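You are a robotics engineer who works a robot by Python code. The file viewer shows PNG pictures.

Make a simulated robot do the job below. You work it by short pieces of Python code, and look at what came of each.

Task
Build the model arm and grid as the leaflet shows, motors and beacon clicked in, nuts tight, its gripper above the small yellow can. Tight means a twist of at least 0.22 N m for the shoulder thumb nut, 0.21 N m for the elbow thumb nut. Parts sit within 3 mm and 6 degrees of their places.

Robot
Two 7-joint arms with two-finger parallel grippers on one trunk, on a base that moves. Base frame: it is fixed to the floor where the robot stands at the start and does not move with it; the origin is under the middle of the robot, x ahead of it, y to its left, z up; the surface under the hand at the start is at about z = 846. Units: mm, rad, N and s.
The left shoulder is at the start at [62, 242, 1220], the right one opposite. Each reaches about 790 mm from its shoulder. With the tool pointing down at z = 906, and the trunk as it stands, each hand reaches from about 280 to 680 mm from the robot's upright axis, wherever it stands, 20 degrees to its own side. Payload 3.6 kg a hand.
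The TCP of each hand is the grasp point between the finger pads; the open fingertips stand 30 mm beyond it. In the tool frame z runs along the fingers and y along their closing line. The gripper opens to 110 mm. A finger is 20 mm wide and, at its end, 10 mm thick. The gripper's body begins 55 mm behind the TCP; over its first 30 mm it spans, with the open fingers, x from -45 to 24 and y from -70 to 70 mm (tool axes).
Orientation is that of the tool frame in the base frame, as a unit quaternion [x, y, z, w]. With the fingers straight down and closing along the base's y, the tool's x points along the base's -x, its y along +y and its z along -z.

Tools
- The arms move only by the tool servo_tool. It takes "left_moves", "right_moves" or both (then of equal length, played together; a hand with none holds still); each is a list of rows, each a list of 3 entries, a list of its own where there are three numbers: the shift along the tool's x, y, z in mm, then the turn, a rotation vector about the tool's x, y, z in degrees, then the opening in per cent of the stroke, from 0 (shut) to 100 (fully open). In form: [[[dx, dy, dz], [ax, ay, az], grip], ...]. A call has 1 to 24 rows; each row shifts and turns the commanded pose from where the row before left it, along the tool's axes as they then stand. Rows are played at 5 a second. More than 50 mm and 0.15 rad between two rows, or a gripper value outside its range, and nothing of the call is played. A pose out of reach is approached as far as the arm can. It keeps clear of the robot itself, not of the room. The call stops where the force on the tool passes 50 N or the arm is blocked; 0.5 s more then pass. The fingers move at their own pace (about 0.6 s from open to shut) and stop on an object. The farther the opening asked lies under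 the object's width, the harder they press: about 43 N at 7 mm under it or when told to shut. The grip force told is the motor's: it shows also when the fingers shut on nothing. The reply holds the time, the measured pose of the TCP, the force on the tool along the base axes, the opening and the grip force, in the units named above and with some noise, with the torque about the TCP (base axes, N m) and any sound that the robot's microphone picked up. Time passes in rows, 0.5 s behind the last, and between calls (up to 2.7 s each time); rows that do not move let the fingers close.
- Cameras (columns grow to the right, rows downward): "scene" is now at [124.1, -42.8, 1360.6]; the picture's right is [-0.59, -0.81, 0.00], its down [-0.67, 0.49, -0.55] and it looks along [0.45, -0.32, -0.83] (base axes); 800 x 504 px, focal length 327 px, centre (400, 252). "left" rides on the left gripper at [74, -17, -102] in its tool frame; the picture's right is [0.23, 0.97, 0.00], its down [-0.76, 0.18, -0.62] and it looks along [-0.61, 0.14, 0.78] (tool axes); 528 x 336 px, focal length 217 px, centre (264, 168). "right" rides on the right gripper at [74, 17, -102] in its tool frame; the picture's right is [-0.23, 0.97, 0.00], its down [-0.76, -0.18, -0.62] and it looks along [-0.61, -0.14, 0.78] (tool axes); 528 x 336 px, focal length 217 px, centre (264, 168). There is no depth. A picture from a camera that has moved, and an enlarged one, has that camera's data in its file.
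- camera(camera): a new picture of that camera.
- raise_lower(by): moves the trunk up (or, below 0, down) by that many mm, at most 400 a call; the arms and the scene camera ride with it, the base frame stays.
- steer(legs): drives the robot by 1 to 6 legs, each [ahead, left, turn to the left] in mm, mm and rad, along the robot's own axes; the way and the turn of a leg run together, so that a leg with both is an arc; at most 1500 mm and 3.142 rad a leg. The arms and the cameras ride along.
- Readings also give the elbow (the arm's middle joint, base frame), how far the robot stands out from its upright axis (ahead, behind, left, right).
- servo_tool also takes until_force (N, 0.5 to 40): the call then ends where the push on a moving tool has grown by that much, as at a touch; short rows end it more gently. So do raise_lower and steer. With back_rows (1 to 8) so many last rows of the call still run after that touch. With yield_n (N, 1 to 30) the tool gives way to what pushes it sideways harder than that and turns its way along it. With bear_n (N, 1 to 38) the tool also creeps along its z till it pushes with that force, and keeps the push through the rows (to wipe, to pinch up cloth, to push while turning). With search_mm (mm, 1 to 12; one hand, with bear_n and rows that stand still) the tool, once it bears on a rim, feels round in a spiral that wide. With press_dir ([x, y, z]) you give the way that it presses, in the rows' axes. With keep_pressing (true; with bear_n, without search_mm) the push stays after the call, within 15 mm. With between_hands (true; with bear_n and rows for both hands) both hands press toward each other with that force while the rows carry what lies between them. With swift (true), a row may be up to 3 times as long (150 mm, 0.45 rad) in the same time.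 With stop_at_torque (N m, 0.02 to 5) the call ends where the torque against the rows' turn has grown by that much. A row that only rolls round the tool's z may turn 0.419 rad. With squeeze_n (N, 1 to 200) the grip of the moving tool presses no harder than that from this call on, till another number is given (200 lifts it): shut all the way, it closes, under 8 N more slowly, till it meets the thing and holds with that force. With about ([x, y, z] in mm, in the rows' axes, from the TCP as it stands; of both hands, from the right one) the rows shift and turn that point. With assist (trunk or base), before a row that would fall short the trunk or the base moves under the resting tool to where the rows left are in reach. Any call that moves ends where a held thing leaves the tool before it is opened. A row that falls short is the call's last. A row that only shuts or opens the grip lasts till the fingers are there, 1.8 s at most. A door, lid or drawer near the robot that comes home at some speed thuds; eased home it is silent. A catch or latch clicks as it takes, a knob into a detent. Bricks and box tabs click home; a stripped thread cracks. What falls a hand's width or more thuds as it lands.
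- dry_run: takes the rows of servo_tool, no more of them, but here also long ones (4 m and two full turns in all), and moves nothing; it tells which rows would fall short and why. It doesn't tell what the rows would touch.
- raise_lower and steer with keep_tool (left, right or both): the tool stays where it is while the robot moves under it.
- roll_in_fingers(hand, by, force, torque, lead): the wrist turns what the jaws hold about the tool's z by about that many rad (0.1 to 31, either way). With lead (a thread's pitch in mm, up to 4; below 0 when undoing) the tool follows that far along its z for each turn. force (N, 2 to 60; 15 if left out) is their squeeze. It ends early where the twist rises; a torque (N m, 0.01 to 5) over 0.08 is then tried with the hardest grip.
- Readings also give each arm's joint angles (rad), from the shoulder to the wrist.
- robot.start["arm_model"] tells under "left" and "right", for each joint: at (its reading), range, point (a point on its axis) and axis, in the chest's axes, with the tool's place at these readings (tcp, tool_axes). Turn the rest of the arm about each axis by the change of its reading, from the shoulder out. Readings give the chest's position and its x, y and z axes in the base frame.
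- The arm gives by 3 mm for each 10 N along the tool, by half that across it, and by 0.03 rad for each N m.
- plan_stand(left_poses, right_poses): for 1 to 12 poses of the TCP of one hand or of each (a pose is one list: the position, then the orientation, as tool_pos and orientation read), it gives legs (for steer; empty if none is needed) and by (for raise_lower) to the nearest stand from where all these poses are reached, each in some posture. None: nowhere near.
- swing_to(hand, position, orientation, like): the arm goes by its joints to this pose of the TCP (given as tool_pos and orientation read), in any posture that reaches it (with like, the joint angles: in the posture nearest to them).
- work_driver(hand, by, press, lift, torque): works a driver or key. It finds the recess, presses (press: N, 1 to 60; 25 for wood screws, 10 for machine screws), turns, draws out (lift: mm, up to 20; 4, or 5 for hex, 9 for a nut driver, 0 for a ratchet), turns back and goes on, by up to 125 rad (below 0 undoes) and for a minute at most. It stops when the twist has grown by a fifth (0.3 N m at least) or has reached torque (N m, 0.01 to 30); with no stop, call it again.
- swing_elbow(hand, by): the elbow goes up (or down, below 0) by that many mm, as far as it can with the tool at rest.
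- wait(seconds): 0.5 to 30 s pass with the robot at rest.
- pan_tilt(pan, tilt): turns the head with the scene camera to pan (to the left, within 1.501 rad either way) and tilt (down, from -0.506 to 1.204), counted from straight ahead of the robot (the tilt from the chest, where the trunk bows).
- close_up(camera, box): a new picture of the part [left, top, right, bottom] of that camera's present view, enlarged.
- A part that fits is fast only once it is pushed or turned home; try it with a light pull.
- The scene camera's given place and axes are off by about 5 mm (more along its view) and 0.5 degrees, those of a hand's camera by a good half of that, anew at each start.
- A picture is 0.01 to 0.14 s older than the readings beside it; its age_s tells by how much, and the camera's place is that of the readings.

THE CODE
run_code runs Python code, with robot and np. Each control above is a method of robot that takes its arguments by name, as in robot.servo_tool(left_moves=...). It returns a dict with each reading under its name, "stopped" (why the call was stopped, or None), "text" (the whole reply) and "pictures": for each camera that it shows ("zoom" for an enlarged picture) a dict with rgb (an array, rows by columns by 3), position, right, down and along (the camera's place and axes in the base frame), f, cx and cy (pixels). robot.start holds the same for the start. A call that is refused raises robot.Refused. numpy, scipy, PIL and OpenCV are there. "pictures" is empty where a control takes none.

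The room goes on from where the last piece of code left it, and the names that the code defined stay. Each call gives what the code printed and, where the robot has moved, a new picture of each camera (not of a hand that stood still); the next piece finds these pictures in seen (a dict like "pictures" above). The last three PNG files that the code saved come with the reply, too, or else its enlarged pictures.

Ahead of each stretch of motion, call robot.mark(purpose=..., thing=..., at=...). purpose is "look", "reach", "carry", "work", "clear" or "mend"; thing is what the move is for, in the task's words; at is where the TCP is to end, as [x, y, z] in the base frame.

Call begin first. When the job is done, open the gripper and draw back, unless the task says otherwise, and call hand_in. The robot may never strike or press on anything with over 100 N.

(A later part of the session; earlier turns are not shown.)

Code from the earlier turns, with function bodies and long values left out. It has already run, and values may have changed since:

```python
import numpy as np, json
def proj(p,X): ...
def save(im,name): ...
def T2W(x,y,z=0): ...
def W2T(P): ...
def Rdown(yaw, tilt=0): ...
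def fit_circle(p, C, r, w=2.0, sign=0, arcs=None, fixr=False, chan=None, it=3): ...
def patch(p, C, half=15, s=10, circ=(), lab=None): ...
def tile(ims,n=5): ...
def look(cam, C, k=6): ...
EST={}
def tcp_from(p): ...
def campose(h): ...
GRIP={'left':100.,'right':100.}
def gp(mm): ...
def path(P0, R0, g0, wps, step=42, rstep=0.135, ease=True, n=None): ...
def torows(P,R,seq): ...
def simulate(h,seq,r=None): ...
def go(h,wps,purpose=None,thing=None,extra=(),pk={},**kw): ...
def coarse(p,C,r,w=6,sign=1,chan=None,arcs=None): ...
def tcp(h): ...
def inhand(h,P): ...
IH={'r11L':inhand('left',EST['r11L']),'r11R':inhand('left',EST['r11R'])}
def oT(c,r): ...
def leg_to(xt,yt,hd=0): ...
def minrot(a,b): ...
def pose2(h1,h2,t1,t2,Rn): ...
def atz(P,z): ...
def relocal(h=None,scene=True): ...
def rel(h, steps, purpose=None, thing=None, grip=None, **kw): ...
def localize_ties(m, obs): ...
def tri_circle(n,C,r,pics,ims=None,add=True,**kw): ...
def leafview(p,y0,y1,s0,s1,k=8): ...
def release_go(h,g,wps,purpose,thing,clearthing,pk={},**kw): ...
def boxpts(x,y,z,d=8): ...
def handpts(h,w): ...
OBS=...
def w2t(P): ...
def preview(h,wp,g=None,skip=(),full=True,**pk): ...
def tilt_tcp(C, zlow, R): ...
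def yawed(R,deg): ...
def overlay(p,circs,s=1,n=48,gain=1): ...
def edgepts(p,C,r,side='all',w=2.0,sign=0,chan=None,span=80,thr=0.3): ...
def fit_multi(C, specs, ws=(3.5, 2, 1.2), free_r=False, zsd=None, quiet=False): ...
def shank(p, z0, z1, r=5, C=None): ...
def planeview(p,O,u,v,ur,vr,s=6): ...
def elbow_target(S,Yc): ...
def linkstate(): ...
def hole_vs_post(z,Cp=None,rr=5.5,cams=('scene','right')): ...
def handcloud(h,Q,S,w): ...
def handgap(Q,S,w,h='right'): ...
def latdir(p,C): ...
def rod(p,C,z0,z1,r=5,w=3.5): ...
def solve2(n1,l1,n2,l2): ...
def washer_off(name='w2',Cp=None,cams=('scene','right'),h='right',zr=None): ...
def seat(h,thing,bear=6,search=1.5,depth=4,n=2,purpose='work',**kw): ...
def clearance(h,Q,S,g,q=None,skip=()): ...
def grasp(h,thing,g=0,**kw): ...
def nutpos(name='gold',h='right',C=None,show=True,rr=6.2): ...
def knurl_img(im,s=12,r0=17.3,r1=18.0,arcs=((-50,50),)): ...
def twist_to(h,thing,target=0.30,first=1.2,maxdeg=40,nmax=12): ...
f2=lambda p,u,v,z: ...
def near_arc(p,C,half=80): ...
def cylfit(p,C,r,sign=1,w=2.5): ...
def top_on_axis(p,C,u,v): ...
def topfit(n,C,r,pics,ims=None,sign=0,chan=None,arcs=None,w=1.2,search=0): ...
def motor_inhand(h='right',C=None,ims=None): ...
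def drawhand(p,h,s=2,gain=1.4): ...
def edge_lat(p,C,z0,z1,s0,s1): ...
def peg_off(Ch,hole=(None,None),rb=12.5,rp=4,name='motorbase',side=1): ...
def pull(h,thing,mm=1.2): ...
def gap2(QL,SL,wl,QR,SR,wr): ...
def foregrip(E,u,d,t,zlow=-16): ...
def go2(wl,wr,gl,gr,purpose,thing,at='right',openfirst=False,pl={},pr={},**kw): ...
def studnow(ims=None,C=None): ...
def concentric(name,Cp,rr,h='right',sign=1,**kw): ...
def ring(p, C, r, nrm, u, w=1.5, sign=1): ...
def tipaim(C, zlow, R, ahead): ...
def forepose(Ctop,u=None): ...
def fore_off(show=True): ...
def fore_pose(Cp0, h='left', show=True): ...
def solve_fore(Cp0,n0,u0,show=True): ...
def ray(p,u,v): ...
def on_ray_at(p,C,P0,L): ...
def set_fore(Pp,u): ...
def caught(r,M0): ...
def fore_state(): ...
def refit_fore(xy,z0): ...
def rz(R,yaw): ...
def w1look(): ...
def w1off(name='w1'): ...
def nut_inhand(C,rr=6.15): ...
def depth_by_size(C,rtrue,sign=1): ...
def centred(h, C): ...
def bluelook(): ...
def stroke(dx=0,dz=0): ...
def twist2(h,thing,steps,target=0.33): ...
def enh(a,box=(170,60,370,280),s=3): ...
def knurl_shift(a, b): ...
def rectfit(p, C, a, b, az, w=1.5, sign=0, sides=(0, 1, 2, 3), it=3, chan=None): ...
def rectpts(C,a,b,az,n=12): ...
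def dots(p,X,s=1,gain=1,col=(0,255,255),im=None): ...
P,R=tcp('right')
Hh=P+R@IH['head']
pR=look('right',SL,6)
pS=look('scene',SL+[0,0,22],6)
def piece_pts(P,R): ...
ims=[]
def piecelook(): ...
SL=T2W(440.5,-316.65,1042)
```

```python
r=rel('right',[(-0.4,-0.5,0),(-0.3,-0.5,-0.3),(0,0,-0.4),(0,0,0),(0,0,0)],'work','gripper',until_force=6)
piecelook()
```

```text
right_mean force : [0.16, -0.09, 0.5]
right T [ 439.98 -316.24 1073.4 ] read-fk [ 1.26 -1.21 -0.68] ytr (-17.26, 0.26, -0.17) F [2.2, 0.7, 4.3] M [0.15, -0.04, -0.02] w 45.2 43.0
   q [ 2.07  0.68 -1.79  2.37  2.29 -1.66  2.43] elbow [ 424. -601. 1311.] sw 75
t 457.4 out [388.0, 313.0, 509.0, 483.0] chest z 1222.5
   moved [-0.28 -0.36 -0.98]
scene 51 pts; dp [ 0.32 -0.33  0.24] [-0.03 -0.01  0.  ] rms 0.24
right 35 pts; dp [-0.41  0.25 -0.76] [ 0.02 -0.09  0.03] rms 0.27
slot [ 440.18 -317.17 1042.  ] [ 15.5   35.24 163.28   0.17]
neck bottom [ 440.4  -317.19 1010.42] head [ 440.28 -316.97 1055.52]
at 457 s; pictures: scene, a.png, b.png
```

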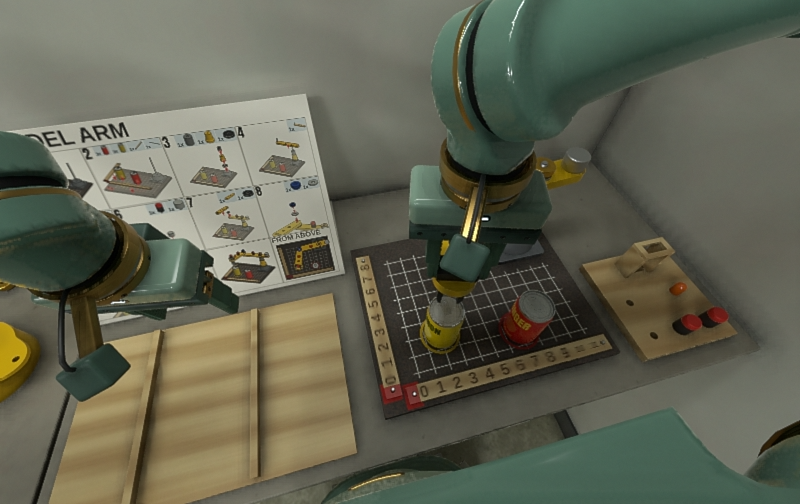

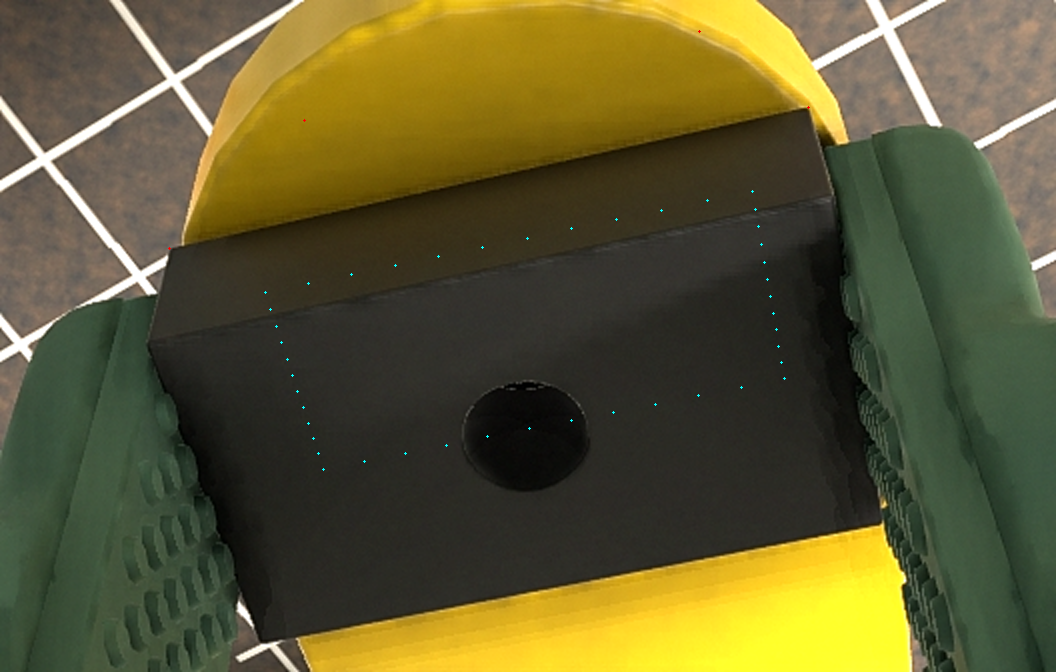

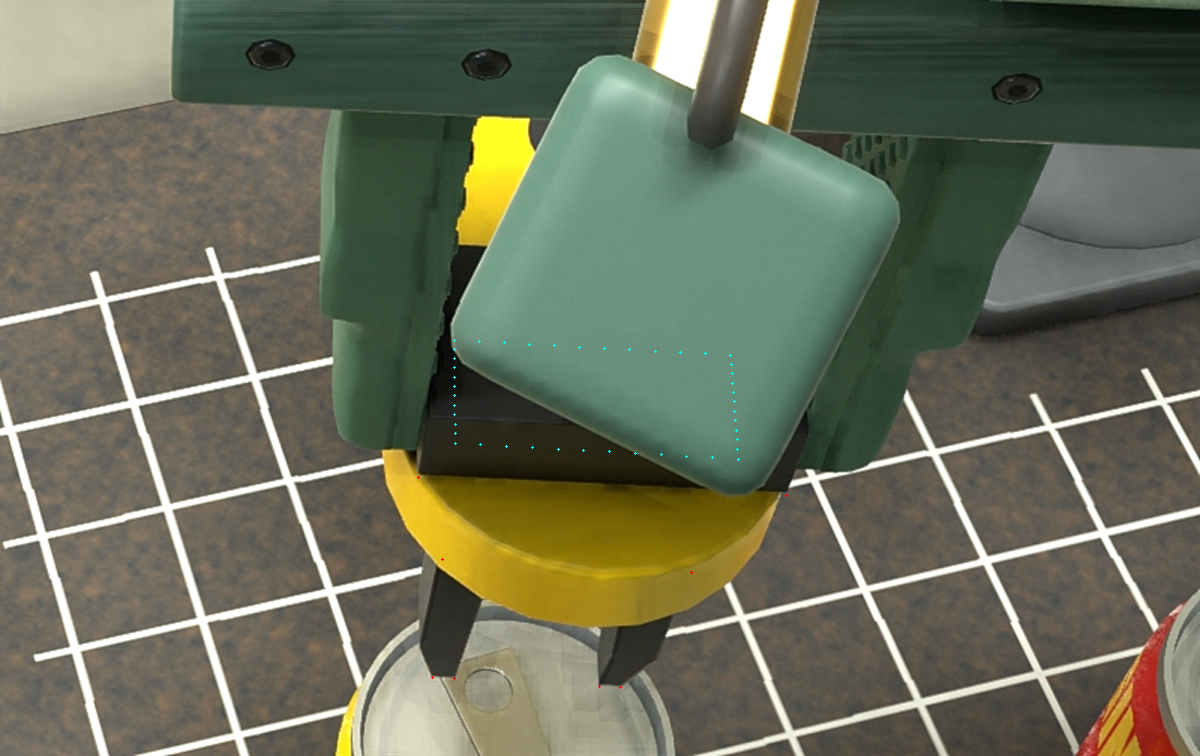

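```python
print({k:OBS[k] for k in ['m2','m3','beacon','stand0','fore10','stud','motorU']})
M2=T2W(354.6,-701.3,886.6)
for yaw in(-18,-35,-50,-65):
    S=Rdown(yaw,0);Q=atz(M2,891);s=simulate('right',[(Q,S,gp(38))])
    print(yaw,clearance('right',Q,S,gp(38),s[0][0],('m2',)))
```

```text
{'m2': (354.6, -701.3, 12.5, 885.5), 'm3': (355, -751.3, 12.5, 885.5), 'beacon': (414.8, -740.3, 8.2, 879), 'stand0': (466, -681, 9, 933.6), 'fore10': (np.float64(440.40072247060425), np.float64(-318.1223352292985), np.float64(26.0), 1042, 1028), 'stud': (574.4, -359.1, 5, 1065.3, 1003), 'motorU': (582.5, -446.8, 12.5, 1050, 1020)}
-18 (np.float64(2.1982357226414675), 'finger', 'm3')
-35 (np.float64(7.678505602513169), 'finger', 'm3')
-50 (np.float64(16.149177067259266), 'finger', 'm3')
-65 (np.float64(23.02847376295592), 'finger', 'm3')
at 457 s; pictures: none, as the robot has not moved
```

```python
for k in range(6):
    o=OBS['stand%d'%k];OBS['stand%d'%k]=(o[0],o[1],o[2]+4,920)
OBS['head0']=(436.6,-328.5,13,1055.6,1042);OBS['head1']=(444,-305.5,13,1055.6,1042);OBS['bluenut']=(574.4,-359.3,14,1062,1042)
P,R=tcp('right');Rm=Rdown(-45,0)
wp=[(P+[0,0,30],R,gp(58),18),(T2W(420,-420,1098),None,gp(50),60),(T2W(360,-680,985),Rm,gp(40),50),(atz(M2,932),Rm,gp(38),0)]
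preview('right',wp,g=gp(57))
uF=T2W(np.cos(np.radians(162.4)),np.sin(np.radians(162.4)),0);EP=T2W(574.4,-359.2,1042);HA=EP+uF*58.35;HB=EP+uF*98.3;print(W2T(HA),W2T(HB))
```

```text
[ 439. -318. 1096.] [ 2.13  0.69 -1.77  2.35  2.39 -1.68  2.41] 0.0 [ 418. -603. 1326.] 11 ('finger', 'head1')
[ 432. -355. 1102.] [ 2.17  0.84 -1.78  2.42  2.42 -1.74  2.35] 0.0 [ 389. -639. 1320.] 16 ('finger', 'head0')
[ 425. -395. 1098.] [ 2.18  1.01 -1.81  2.48  2.43 -1.8   2.29] 0.1 [ 354. -674. 1304.] 22 ('finger', 'head0')
[ 417. -433. 1089.] [ 1.51  1.14 -1.11  2.48  2.62 -2.3   2.51] 13.7 [ 337. -697. 1206.] 58 ('finger', 'head0')
[ 408. -471. 1076.] [ 1.22  1.27 -0.84  2.48  2.61 -2.36  2.45] 21.6 [ 292. -717. 1186.] 39 ('elbow', 'right wall')
[ 400. -507. 1060.] [ 1.67  1.5  -1.41  2.48  2.39 -2.05  2.13] 22.1 [ 233. -734. 1224.] 22 ('elbow', 'right wall')
[ 392. -543. 1044.] [ 1.84  1.66 -1.65  2.48  2.29 -2.    2.01] 14.6 [ 184. -738. 1218.] 18 ('elbow', 'right wall')
[ 383. -579. 1029.] [ 1.82  1.81 -1.69  2.48  2.19 -1.95  1.9 ] 0.0 [ 139. -735. 1211.] 21 ('elbow', 'right wall')
[ 375. -616. 1013.] [ 1.82  1.91 -1.75  2.41  2.12 -1.91  1.78] 0.0 [ 108. -729. 1206.] 27 ('elbow', 'right wall')
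[ 367. -652.  996.] [ 1.83  1.98 -1.8   2.32  2.05 -1.86  1.67] 0.0 [  86. -722. 1200.] 34 ('elbow', 'right wall')
[ 359. -683.  972.] [ 1.85  2.03 -1.89  2.23  1.96 -1.78  1.56] 0.0 [  74. -717. 1193.] 39 ('elbow', 'right wall')
[ 356. -696.  945.] [ 1.88  2.03 -1.99  2.17  1.87 -1.69  1.47] 0.0 [  72. -716. 1187.] 30 ('finger', 'm2')
[ 355. -701.  932.] [ 1.89  2.03 -2.04  2.14  1.83 -1.65  1.43] 0.0 [  72. -716. 1184.] 18 ('finger', 'm2')
13 right hand would fall short: row 5, 6 (row 5: joint 4 at its end (1 is at the shoulder); short by 41.0 mm and 0.07 rad; another posture of the arm reaches the last pose; with assist the robot looks for a place from which the rows are in reach)
[ 518.78 -341.56 1042.  ] [ 480.7  -329.48 1042.  ]
at 457 s; pictures: scene
```

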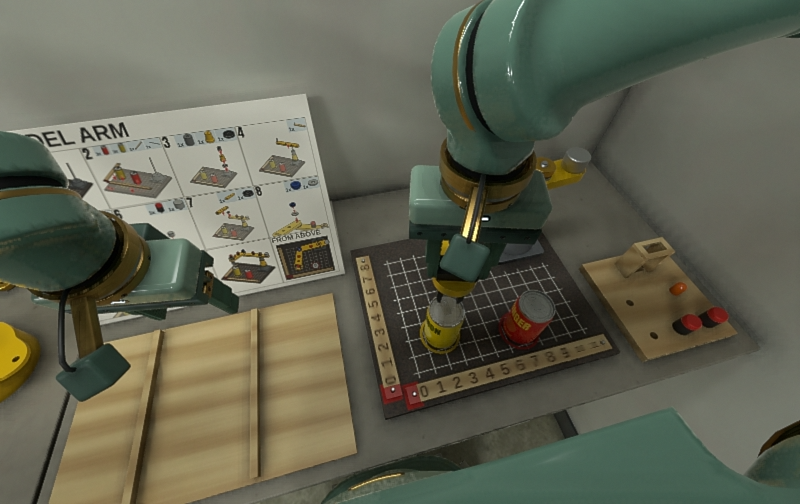

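```python
wp=[(P+[0,0,32],R,gp(58),16),(T2W(450,-410,1100),None,gp(52),60),(T2W(432,-560,1045),Rdown(-32,0),gp(45),70),(T2W(360,-688,972),Rm,gp(39),40),(atz(M2,932),Rm,gp(38),0)]
preview('right',wp,g=gp(57))
seq=path(P,R,gp(57),wp);ok='every row' in robot.dry_run(right_moves=torows(P,R,seq))['text']
if ok: r=release_go('right',gp(57),wp,'reach','motor','gripper')
```

```text
[ 440. -318. 1097.] [ 2.13  0.69 -1.77  2.35  2.39 -1.69  2.41] 0.0 [ 418. -603. 1327.] 11 ('finger', 'head1')
[ 444. -355. 1104.] [ 2.16  0.84 -1.78  2.38  2.43 -1.75  2.33] 0.0 [ 391. -637. 1319.] 18 ('finger', 'head1')
[ 447. -396. 1099.] [ 2.16  0.99 -1.81  2.4   2.42 -1.81  2.23] 0.0 [ 360. -671. 1302.] 23 ('finger', 'head0')
[ 446. -436. 1089.] [ 2.15  1.15 -1.84  2.41  2.4  -1.87  2.18] 0.0 [ 324. -698. 1282.] 54 ('finger', 'fore8')
[ 442. -475. 1076.] [ 2.14  1.3  -1.87  2.42  2.36 -1.92  2.13] 0.0 [ 286. -718. 1261.] 38 ('elbow', 'right wall')
[ 437. -513. 1062.] [ 2.12  1.45 -1.89  2.41  2.32 -1.96  2.07] 0.0 [ 247. -731. 1240.] 25 ('elbow', 'right wall')
[ 428. -550. 1046.] [ 2.1   1.58 -1.92  2.39  2.27 -1.98  2.  ] 0.0 [ 208. -737. 1221.] 19 ('elbow', 'right wall')
[ 416. -586. 1029.] [ 2.08  1.72 -1.94  2.36  2.21 -1.99  1.92] 0.0 [ 169. -737. 1204.] 19 ('elbow', 'right wall')
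[ 399. -619. 1011.] [ 2.07  1.84 -1.96  2.33  2.14 -1.99  1.82] 0.0 [ 133. -732. 1188.] 24 ('elbow', 'right wall')
[ 381. -651.  993.] [ 2.07  1.96 -1.99  2.29  2.07 -1.98  1.72] 0.0 [ 100. -723. 1174.] 33 ('elbow', 'right wall')
[ 364. -682.  971.] [ 2.09  2.05 -2.04  2.22  1.99 -1.94  1.62] 0.0 [  76. -713. 1161.] 43 ('elbow', 'right wall')
[ 356. -697.  946.] [ 2.12  2.09 -2.13  2.17  1.9  -1.88  1.52] 0.0 [  68. -707. 1150.] 30 ('finger', 'm2')
[ 355. -701.  932.] [ 2.14  2.1  -2.18  2.14  1.85 -1.84  1.48] 0.0 [  66. -705. 1145.] 18 ('finger', 'm2')
13 every row is in reach
right T [ 353.78 -703.18  931.22] read-fk [ 0.53  0.15 -0.79] ytr (-45.11, -0.06, -0.09) F [0.7, 0.1, -0.1] M [0.01, -0.01, 0.03] w 39.0 0.0
   q [ 2.12  2.1  -2.17  2.14  1.84 -1.82  1.47] elbow [  65. -708. 1151.] sw 94
t 461.6 out [388.0, 313.0, 509.0, 595.0] chest z 1224.0
   off aim [-0.82 -1.88 -0.78] [-0.01  0.1  -0.11]
at 462 s; pictures: scene, right
```

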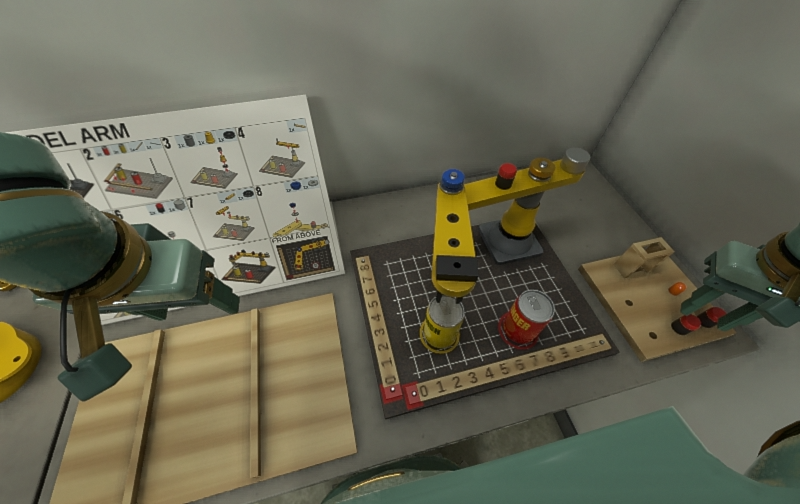

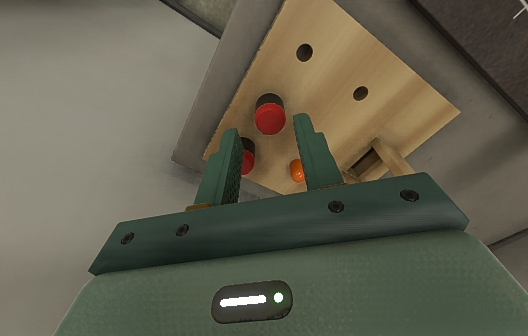

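```python
relocal()
ims=[]
Cm=motor_inhand('right',M2,ims)
for n,C,rr in (('A',HA,8.3),('B',HB,7.3),('head',T2W(440.3,-317,1055.4),4.3)):
    p=look('scene',C,6);f=fit_circle(p,coarse(p,C,rr,3,1,None,None),rr,1.0,sign=1);print(n,W2T(f[0]),np.round(f[1:],2));EST['h'+n]=f[0];ims.append(patch(p,f[0],25,10,[(f[0],f[1])]))
p=look('scene',EST['hhead'],6);f=rectfit(p,EST['hhead'],25.7,45.6,162.4);print(W2T(f[0]),np.round(f[1:],2))
save(tile(ims,4),'a.png');save(look('scene',T2W(455,-322,1020),3),'b.png')
```

```text
scene 55 pts; dp [ 0.32 -0.25 -0.13] [-0.03 -0.02  0.  ] rms 0.23
motor top [ 355.41 -701.09  886.6 ] 9.98 0.05 in hand [ 0.29  2.7  44.62]
A [ 518.81 -341.39 1042.  ] [8.26 0.  ]
B [ 480.74 -329.36 1042.  ] [7.28 0.01]
head [ 440.97 -317.25 1055.4 ] [4.39 0.05]
[ 440.96 -317.19 1055.4 ] [ 25.75  45.98 162.86   0.  ]
at 462 s; pictures: a.png, b.png
```

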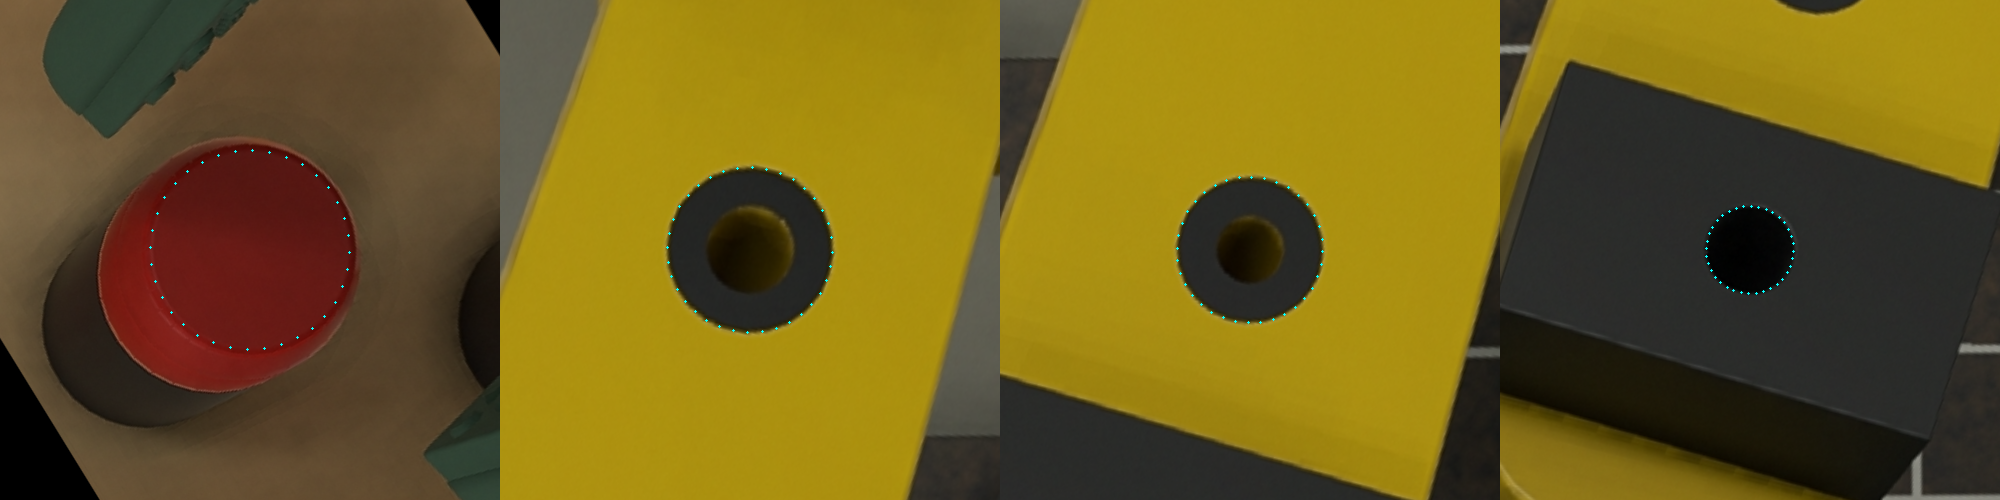

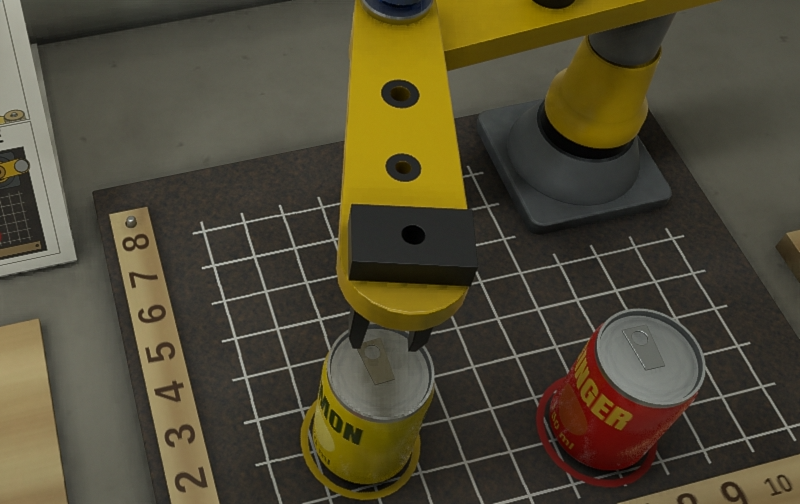

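```python
r=go('right',[(atz(Cm,891.3),Rm,gp(36),0)],'reach','motor',pk=dict(step=20))
ims=[];Cm2=motor_inhand('right',Cm,ims);save(tile(ims),'a.png')
```

```text
right T [ 355.16 -700.09  889.31] read-fk [ 1.84  0.55 -0.34] ytr (-45.06, -0.17, -0.11) F [-0.4, 0.1, 0.2] M [-0.01, -0.01, 0.03] w 36.4 0.0
   q [ 2.14  2.06 -2.34  2.08  1.7  -1.64  1.41] elbow [  75. -713. 1151.] sw 89
t 462.9 out [388.0, 313.0, 509.0, 596.0] chest z 1224.9
   off aim [-0.25  0.99 -1.99] [ 0.07  0.19 -0.07]
motor top [ 354.91 -700.6   886.6 ] 9.99 0.05 in hand [-0.19 -0.52  2.72]
at 463 s; pictures: scene, right, a.png
```

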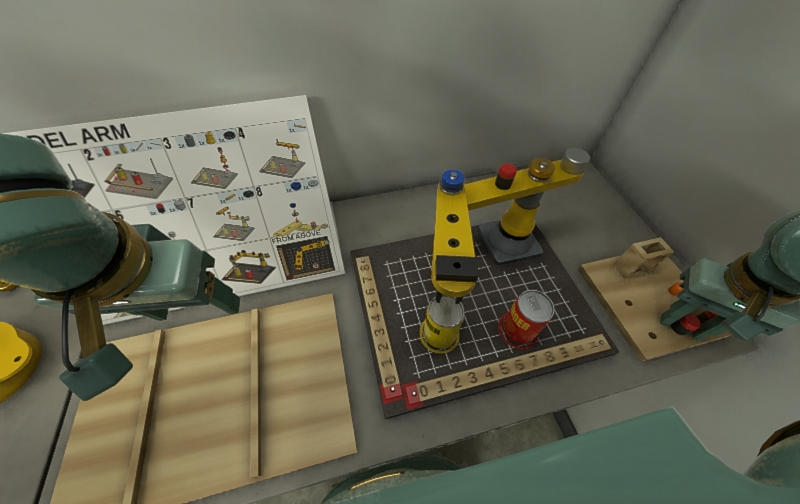

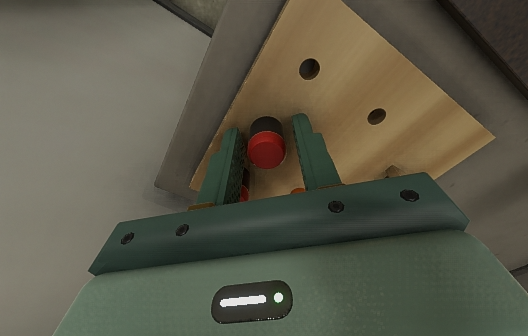

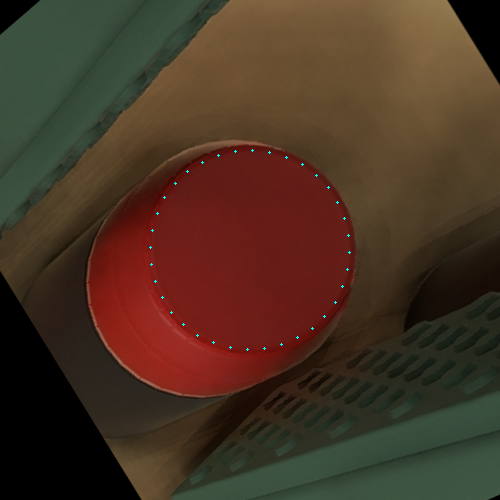

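```python
r=rel('right',[((0,0,1.6),None,gp(30))],'reach','motor')
r=grasp('right','motor')
ims=[];Cm2=motor_inhand('right',Cm,ims);print('centred',centred('right',Cm2));IH['mtop']=inhand('right',Cm2)
assert 22<r['right_gripper_width']<26
r=rel('right',[(0,0,3),(0,0,5),(0,0,6),(0,0,6)],'carry','motor',until_force=10)
P,R=tcp('right');Cm3=motor_inhand('right',P+R@IH['mtop'],ims);print('centred',centred('right',Cm3))
save(tile(ims),'a.png');save(np.clip(look('right',P+R@(IH['mtop']+[0,0,25]),5)['rgb']*1.8,0,255).astype(np.uint8),'b.png')
```

```text
right T [ 356.55 -699.78  891.89] read-fk [ 1.52 -0.84  0.08] ytr (-45.09, -0.19, -0.07) F [0.7, 0.6, 0.1] M [0.0, -0.01, 0.03] w 29.4 0.1
   q [ 2.08  2.04 -2.29  2.09  1.71 -1.62  1.41] elbow [  74. -713. 1155.] sw 87
t 463.8 out [388.0, 313.0, 509.0, 598.0] chest z 1221.2
   moved [1.4  0.31 2.57]
   right_mean force : [-0.07, 0.16, -0.02]
right T [ 356.84 -700.53  891.1 ] read-fk [ 0.55 -1.66 -0.56] ytr (-45.13, -0.17, -0.06) F [0.3, 0.9, 0.1] M [0.0, -0.01, 0.0] w 23.7 43.1
   q [ 2.08  2.04 -2.29  2.09  1.71 -1.61  1.41] elbow [  77. -713. 1153.] sw 87
t 464.4 out [388.0, 313.0, 509.0, 598.0] chest z 1221.2
motor top [ 356.41 -700.12  886.6 ] 10.0 0.03 in hand [ 0.58 -0.01  4.5 ]
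centred [0.63 0.   4.42]
right T [ 355.57 -699.53  911.49] read-fk [ 0.48 -0.56  0.09] ytr (-45.11, -0.26, -0.11) F [0.0, -0.2, -0.9] M [-0.03, -0.02, 0.01] w 23.7 42.6
   q [ 2.04  2.05 -2.2   2.12  1.78 -1.68  1.44] elbow [  76. -714. 1159.] sw 88
t 465.8 out [388.0, 313.0, 509.0, 597.0] chest z 1221.2
   moved [-1.26  1.   20.39]
motor top [ 354.37 -698.53  906.99] 10.26 0.15 in hand [ 1.54 -0.14  4.5 ]
centred [2.22 0.   3.48]
at 466 s; pictures: scene, right, a.png, b.png
```

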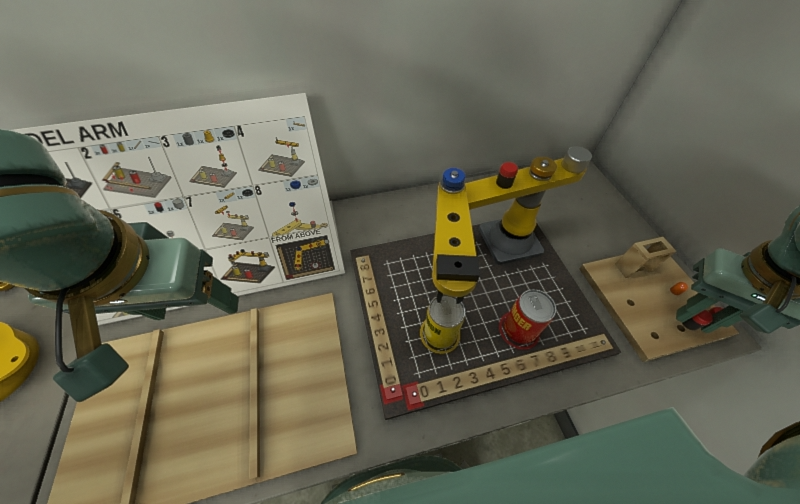

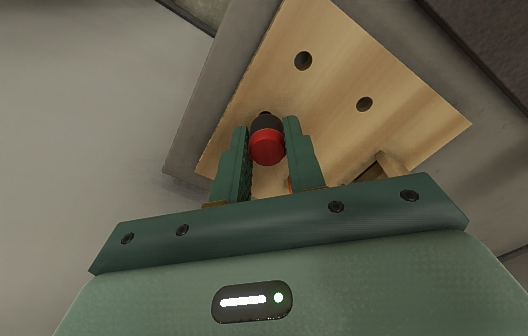

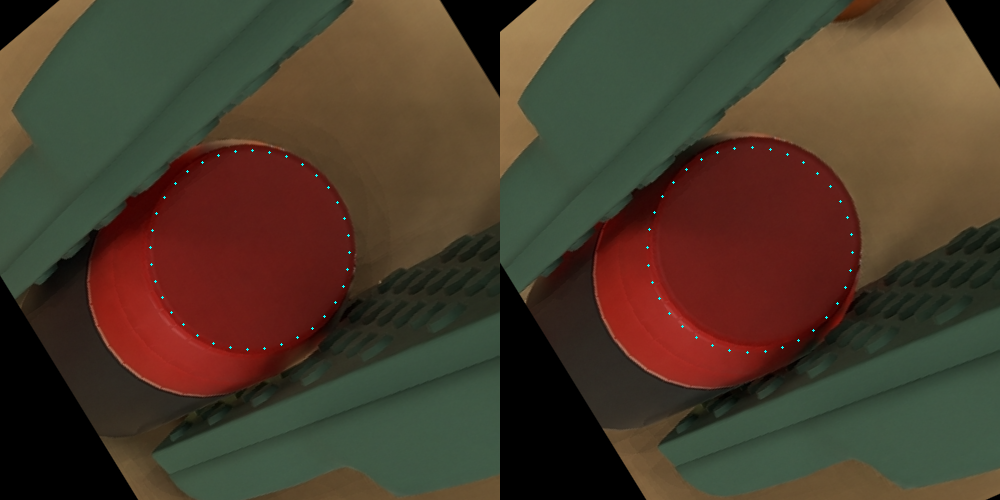

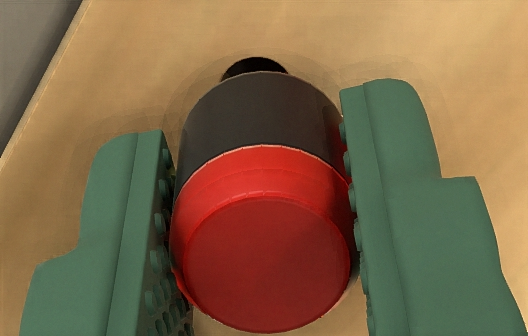

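```python
IH['mpeg']=IH['mtop']+[0,0,40.1];HA=EST['hA'];HB=EST['hB']
Q=HA+[0,0,3.5]-Rm@IH['mpeg'];print(W2T(Q))
wp=[(T2W(364,-686,972),None,None,40),(T2W(440,-560,1055),None,None,70),(Q+T2W(-16,-55,17),None,None,45),(Q+T2W(0,-3,7),None,None,6),(Q,Rm,None,0)]
preview('right',wp,skip=('m2',))
seq=path(P,R,GRIP['right'],wp);ok='every row' in robot.dry_run(right_moves=torows(P,R,seq))['text']
if ok: r=go('right',wp,'carry','motor')
```

```text
[ 519.23 -341.79 1090.1 ]
[ 359. -695.  933.] [ 2.02  2.05 -2.12  2.16  1.85 -1.75  1.49] 0.0 [  74. -714. 1166.] 35 ('finger', 'm3')
[ 367. -680.  969.] [ 1.98  2.01 -1.98  2.22  1.98 -1.86  1.61] 0.0 [  82. -719. 1176.] 37 ('elbow', 'right wall')
[ 384. -653.  994.] [ 1.96  1.93 -1.91  2.27  2.07 -1.92  1.76] 0.0 [ 105. -727. 1187.] 29 ('elbow', 'right wall')
[ 402. -623. 1013.] [ 1.95  1.82 -1.85  2.31  2.15 -1.95  1.92] 0.0 [ 136. -735. 1198.] 21 ('elbow', 'right wall')
[ 420. -592. 1033.] [ 1.95  1.71 -1.8   2.33  2.23 -1.98  2.07] 0.0 [ 171. -739. 1209.] 17 ('elbow', 'right wall')
[ 437. -560. 1050.] [ 1.96  1.58 -1.76  2.34  2.29 -2.    2.21] 0.0 [ 210. -738. 1221.] 18 ('elbow', 'right wall')
[ 453. -526. 1065.] [ 1.98  1.44 -1.74  2.33  2.35 -2.    2.34] 0.0 [ 250. -732. 1234.] 24 ('elbow', 'right wall')
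[ 467. -490. 1077.] [ 2.    1.3  -1.73  2.31  2.38 -1.98  2.45] 0.0 [ 291. -719. 1249.] 37 ('elbow', 'right wall')
[ 481. -454. 1089.] [ 2.02  1.16 -1.72  2.28  2.41 -1.96  2.54] 0.0 [ 329. -700. 1264.] 56 ('elbow', 'right wall')
[ 495. -418. 1100.] [ 2.03  1.01 -1.71  2.22  2.44 -1.93  2.61] 0.0 [ 363. -675. 1279.] 52 ('finger', 'fore5')
[ 508. -380. 1103.] [ 2.03  0.87 -1.7   2.15  2.43 -1.89  2.66] 0.0 [ 395. -646. 1289.] 32 ('finger', 'fore4')
[ 517. -352. 1098.] [ 2.01  0.77 -1.7   2.1   2.41 -1.86  2.69] 0.0 [ 416. -623. 1291.] 26 ('finger', 'fore2')
[ 519. -342. 1090.] [ 1.98  0.74 -1.7   2.09  2.37 -1.84  2.7 ] 0.0 [ 424. -615. 1288.] 18 ('finger', 'fore2')
13 every row is in reach
right T [ 516.52 -340.21 1090.45] read-fk [ 0.78 -0.51 -0.6 ] ytr (-44.7, 0.13, 0.23) F [-0.2, -0.2, -0.3] M [0.02, -0.02, -0.01] w 23.7 43.3
   q [ 2.02  0.73 -1.75  2.11  2.36 -1.79  2.68] elbow [ 419. -610. 1299.] sw 79
t 468.8 out [451.0, 313.0, 509.0, 495.0] chest z 1223.0
   off aim [-2.71  1.58  0.35] [ 0.03 -0.27  0.3 ]
at 469 s; pictures: scene, right
```

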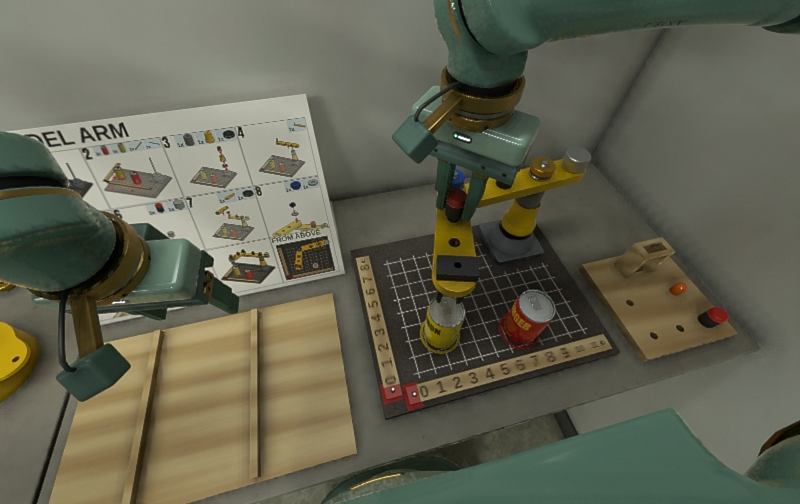

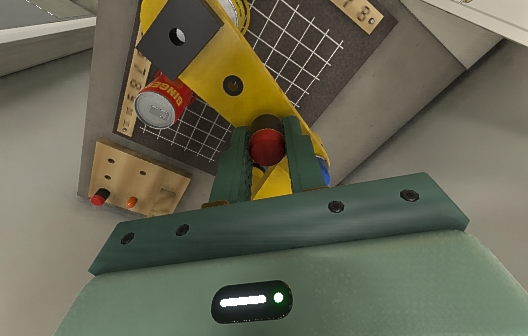

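```python
def pegcheck(Hh,ref=None,refr=7.3,key_='mtop',L=30.1,rb=12.5,rp=4,Lp=10,loc=True):
    if loc: relocal('right')
    P,R=tcp('right');ims=[]
    top=P+R@IH[key_];base=P+R@(IH[key_]+[0,0,L]);tip=P+R@(IH[key_]+[0,0,L+Lp])
    d=np.zeros(3)
    if ref is not None:
        p=look('right',ref,6);f=fit_circle(p,coarse(p,ref,refr,3,1,None,None),refr,1.0,sign=1);d=f[0]-ref;print('ref seen by hand - known',W2T(d),np.round(f[1:],2))
    print('tip by pose',W2T(tip),'tip - hole',W2T(tip-Hh),' by hand camera ref',W2T(tip-Hh-d))
    pS=look('scene',Hh+[0,0,12],6);pR=look('right',base,5)
    cs=[(base,rb,(0,255,255)),(tip,rp-0.8,(255,0,255)),(tip+[0,0,1],rp,(255,0,0)),(Hh,rp+0.35,(0,255,0))]
    a=overlay(pS,cs,s=3,gain=1.8);u,v=(proj(pS,Hh+[0,0,8])*3).astype(int);a=a[max(v-330,0):v+300,max(u-400,0):u+400]
    save(a,'a.png');save(overlay(pR,cs,s=2,gain=1.8),'b.png')
    return tip,pS,pR
tip,pS,pR=pegcheck(HA,HB)
```

```text
scene 56 pts; dp [ 0.14 -0.48  0.3 ] [-0.04 -0.01  0.  ] rms 0.23
right 35 pts; dp [-0.27 -0.12 -0.39] [ 0.   -0.11  0.04] rms 0.22
ref seen by hand - known [ 0.15 -0.11  0.  ] [7.32 0.  ]
tip by pose [ 515.64 -339.76 1046.07] tip - hole [-3.17  1.63  4.07]  by hand camera ref [-3.32  1.74  4.07]
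at 469 s; pictures: a.png, b.png
```

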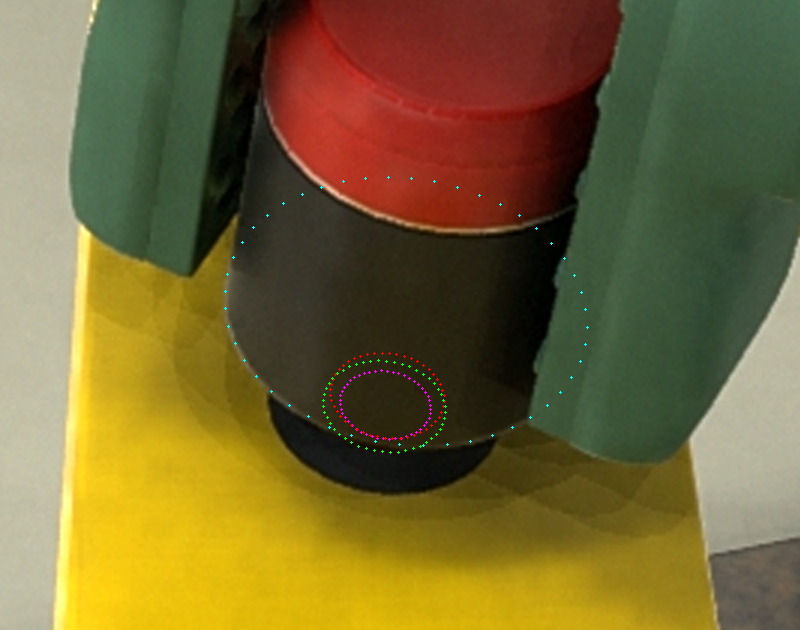

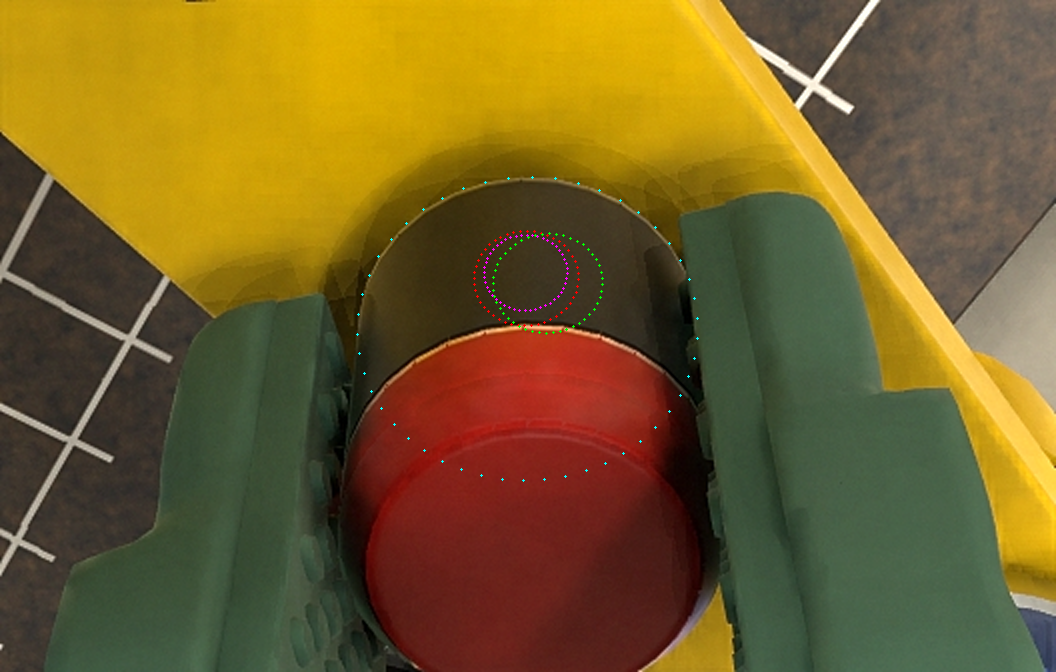

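```python
r=rel('right',[(1.8,-1.0,-0.9),(1.0,-0.5,-0.6),(0,0,0)],'carry','motor')
tip,pS,pR=pegcheck(HA,HB)
```

```text
right T [ 520.15 -342.34 1089.28] read-fk [ 0.68 -0.04 -0.59] ytr (-44.69, 0.18, 0.23) F [-0.2, -0.3, -0.7] M [0.01, -0.01, 0.01] w 23.7 42.9
   q [ 2.02  0.73 -1.75  2.1   2.36 -1.79  2.67] elbow [ 422. -613. 1296.] sw 80
t 469.4 out [455.0, 313.0, 509.0, 496.0] chest z 1223.0
   moved [ 4.25 -2.15 -1.4 ]
scene 56 pts; dp [ 0.27 -0.43  0.2 ] [-0.04 -0.01  0.  ] rms 0.23
right 34 pts; dp [-0.35 -0.28 -0.6 ] [ 0.03 -0.07 -0.01] rms 0.21
ref seen by hand - known [0.35 0.3  0.  ] [7.31 0.  ]
tip by pose [ 519.14 -341.65 1044.93] tip - hole [ 0.33 -0.26  2.93]  by hand camera ref [-0.02 -0.55  2.93]
at 469 s; pictures: scene, a.png, b.png
```

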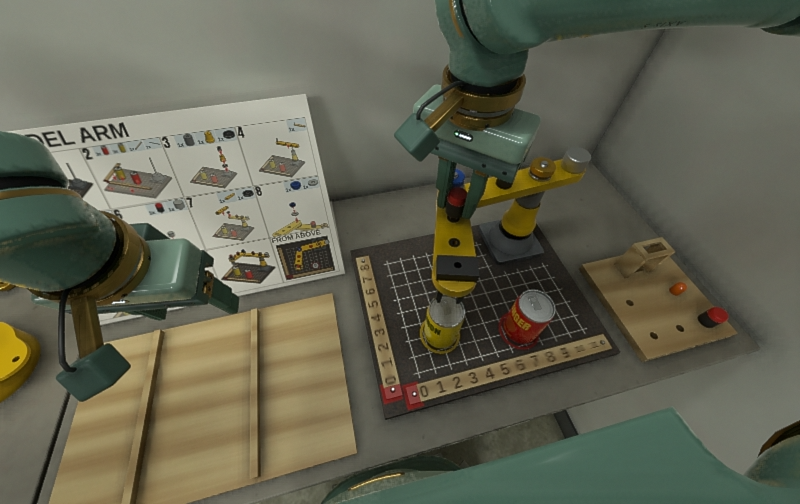

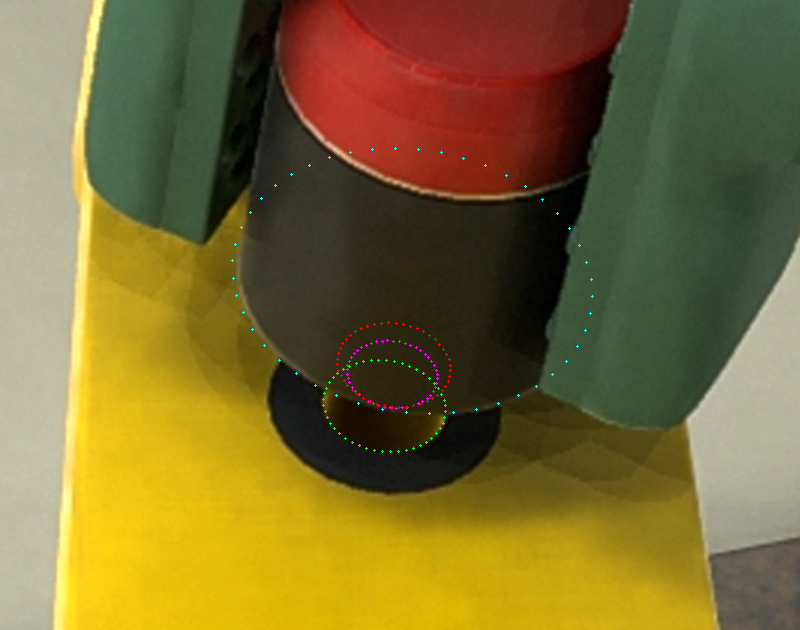

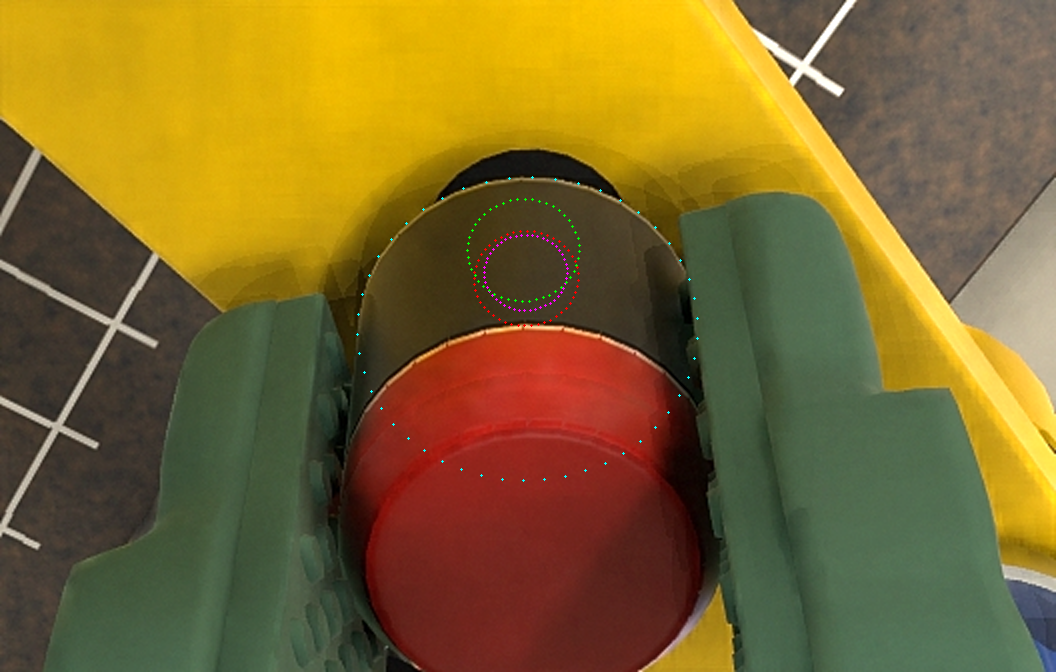

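```python
r=rel('right',[(0,0.5,-1.5),(0,0,-2),(0,0,-2.5),(0,0,-2.5),(0,0,-2),(0,0,-1.5),(0,0,-1.2),(0,0,-1.2),(0,0,-1.2),(0,0,-1.2)],'work','motor',until_force=7)
tip,pS,pR=pegcheck(HA,HB)
```

```text
STOPPED: stopped in row 10 (right hand): the force on the tool changed by as much as was asked; the commanded pose now lies on the row's line, as far along as the tool got
   heard : snap
   stopped in row 10 (right hand) : the force on the tool changed by as much as was asked; the commanded pose now lies on the row's line, as far along as the tool got
right T [ 519.01 -341.84 1077.27] read-fk [ 0.37 -0.1  -0.97] ytr (-44.63, -0.02, 0.01) F [-0.9, 3.6, 1.8] M [0.05, 0.19, 0.03] w 23.7 42.9
   q [ 1.99  0.73 -1.76  2.1   2.32 -1.77  2.66] elbow [ 425. -614. 1289.] sw 80
t 472.1 out [455.0, 313.0, 509.0, 496.0] chest z 1223.4
   moved [ -0.37   0.23 -12.26]
scene 55 pts; dp [ 0.26 -0.43  0.14] [-0.04 -0.01  0.  ] rms 0.23
right 35 pts; dp [ 0.2  -0.09  0.09] [ 0.   -0.01  0.1 ] rms 0.22
ref seen by hand - known [0.01 0.13 0.  ] [7.31 0.  ]
tip by pose [ 518.78 -341.28 1032.54] tip - hole [-0.03  0.11 -9.46]  by hand camera ref [-0.04 -0.02 -9.46]
at 472 s; pictures: scene, right, a.png, b.png
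```

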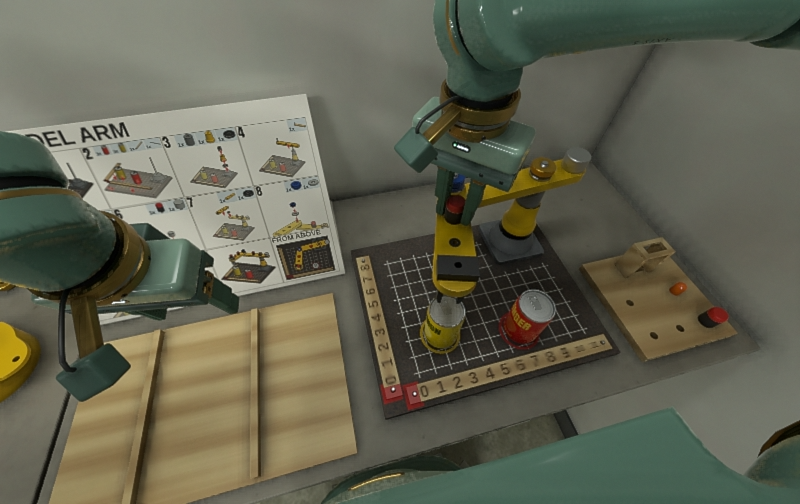

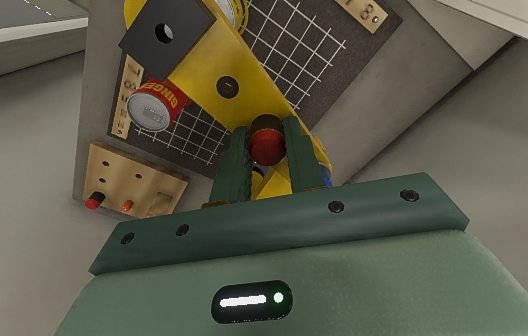

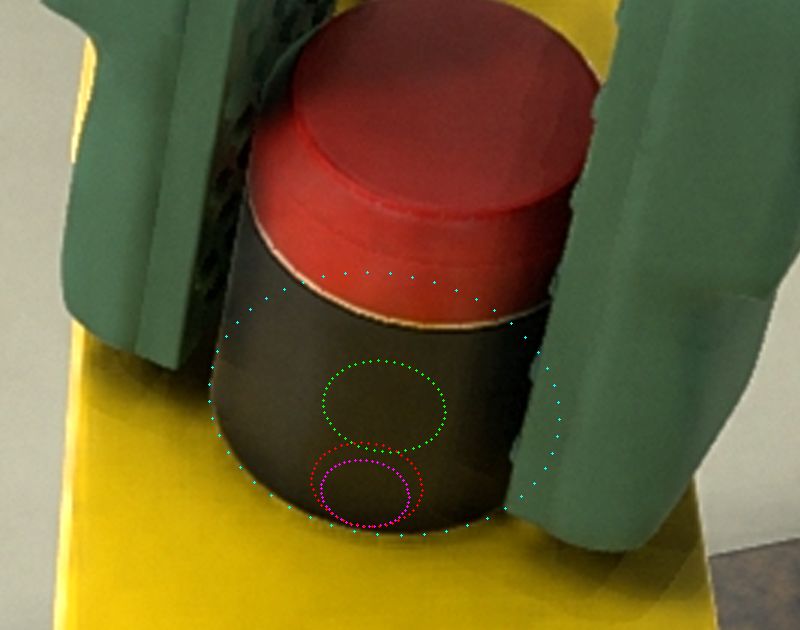

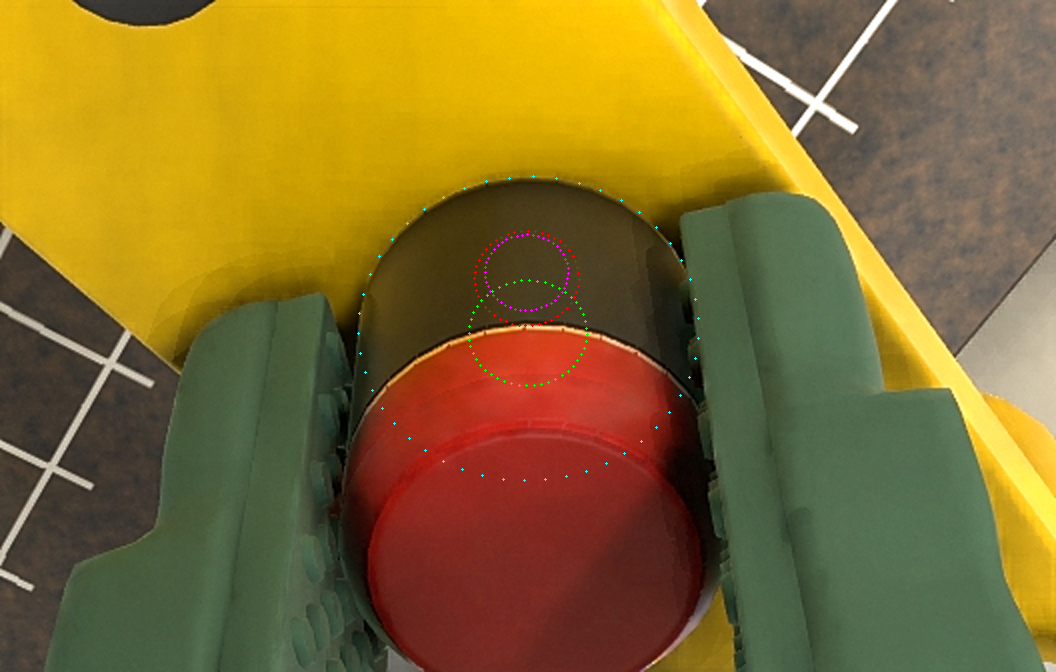

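```python
r=pull('right','motor',1.4)
tip,pS,pR=pegcheck(HA,HB)
```

```text
right_mean force : [-0.27, 3.95, -3.4]
right T [ 519.11 -341.87 1077.4 ] read-fk [ 0.38 -0.19 -1.04] ytr (-44.6, -0.02, 0.03) F [-1.0, 3.5, -3.1] M [0.04, 0.13, 0.01] w 23.7 42.6
   q [ 1.99  0.73 -1.76  2.1   2.32 -1.77  2.66] elbow [ 424. -615. 1288.] sw 80
t 473.2 out [455.0, 313.0, 509.0, 496.0] chest z 1223.4
   moved [-0.05 -0.15  0.26]
scene 55 pts; dp [ 0.29 -0.43  0.13] [-0.04 -0.01  0.  ] rms 0.23
right 35 pts; dp [ 0.12 -0.18  0.07] [ 0.01 -0.02  0.11] rms 0.22
ref seen by hand - known [-0.05  0.1   0.  ] [7.31 0.  ]
tip by pose [ 518.72 -341.27 1032.61] tip - hole [-0.09  0.12 -9.39]  by hand camera ref [-0.03  0.02 -9.39]
at 473 s; pictures: scene, a.png, b.png
```

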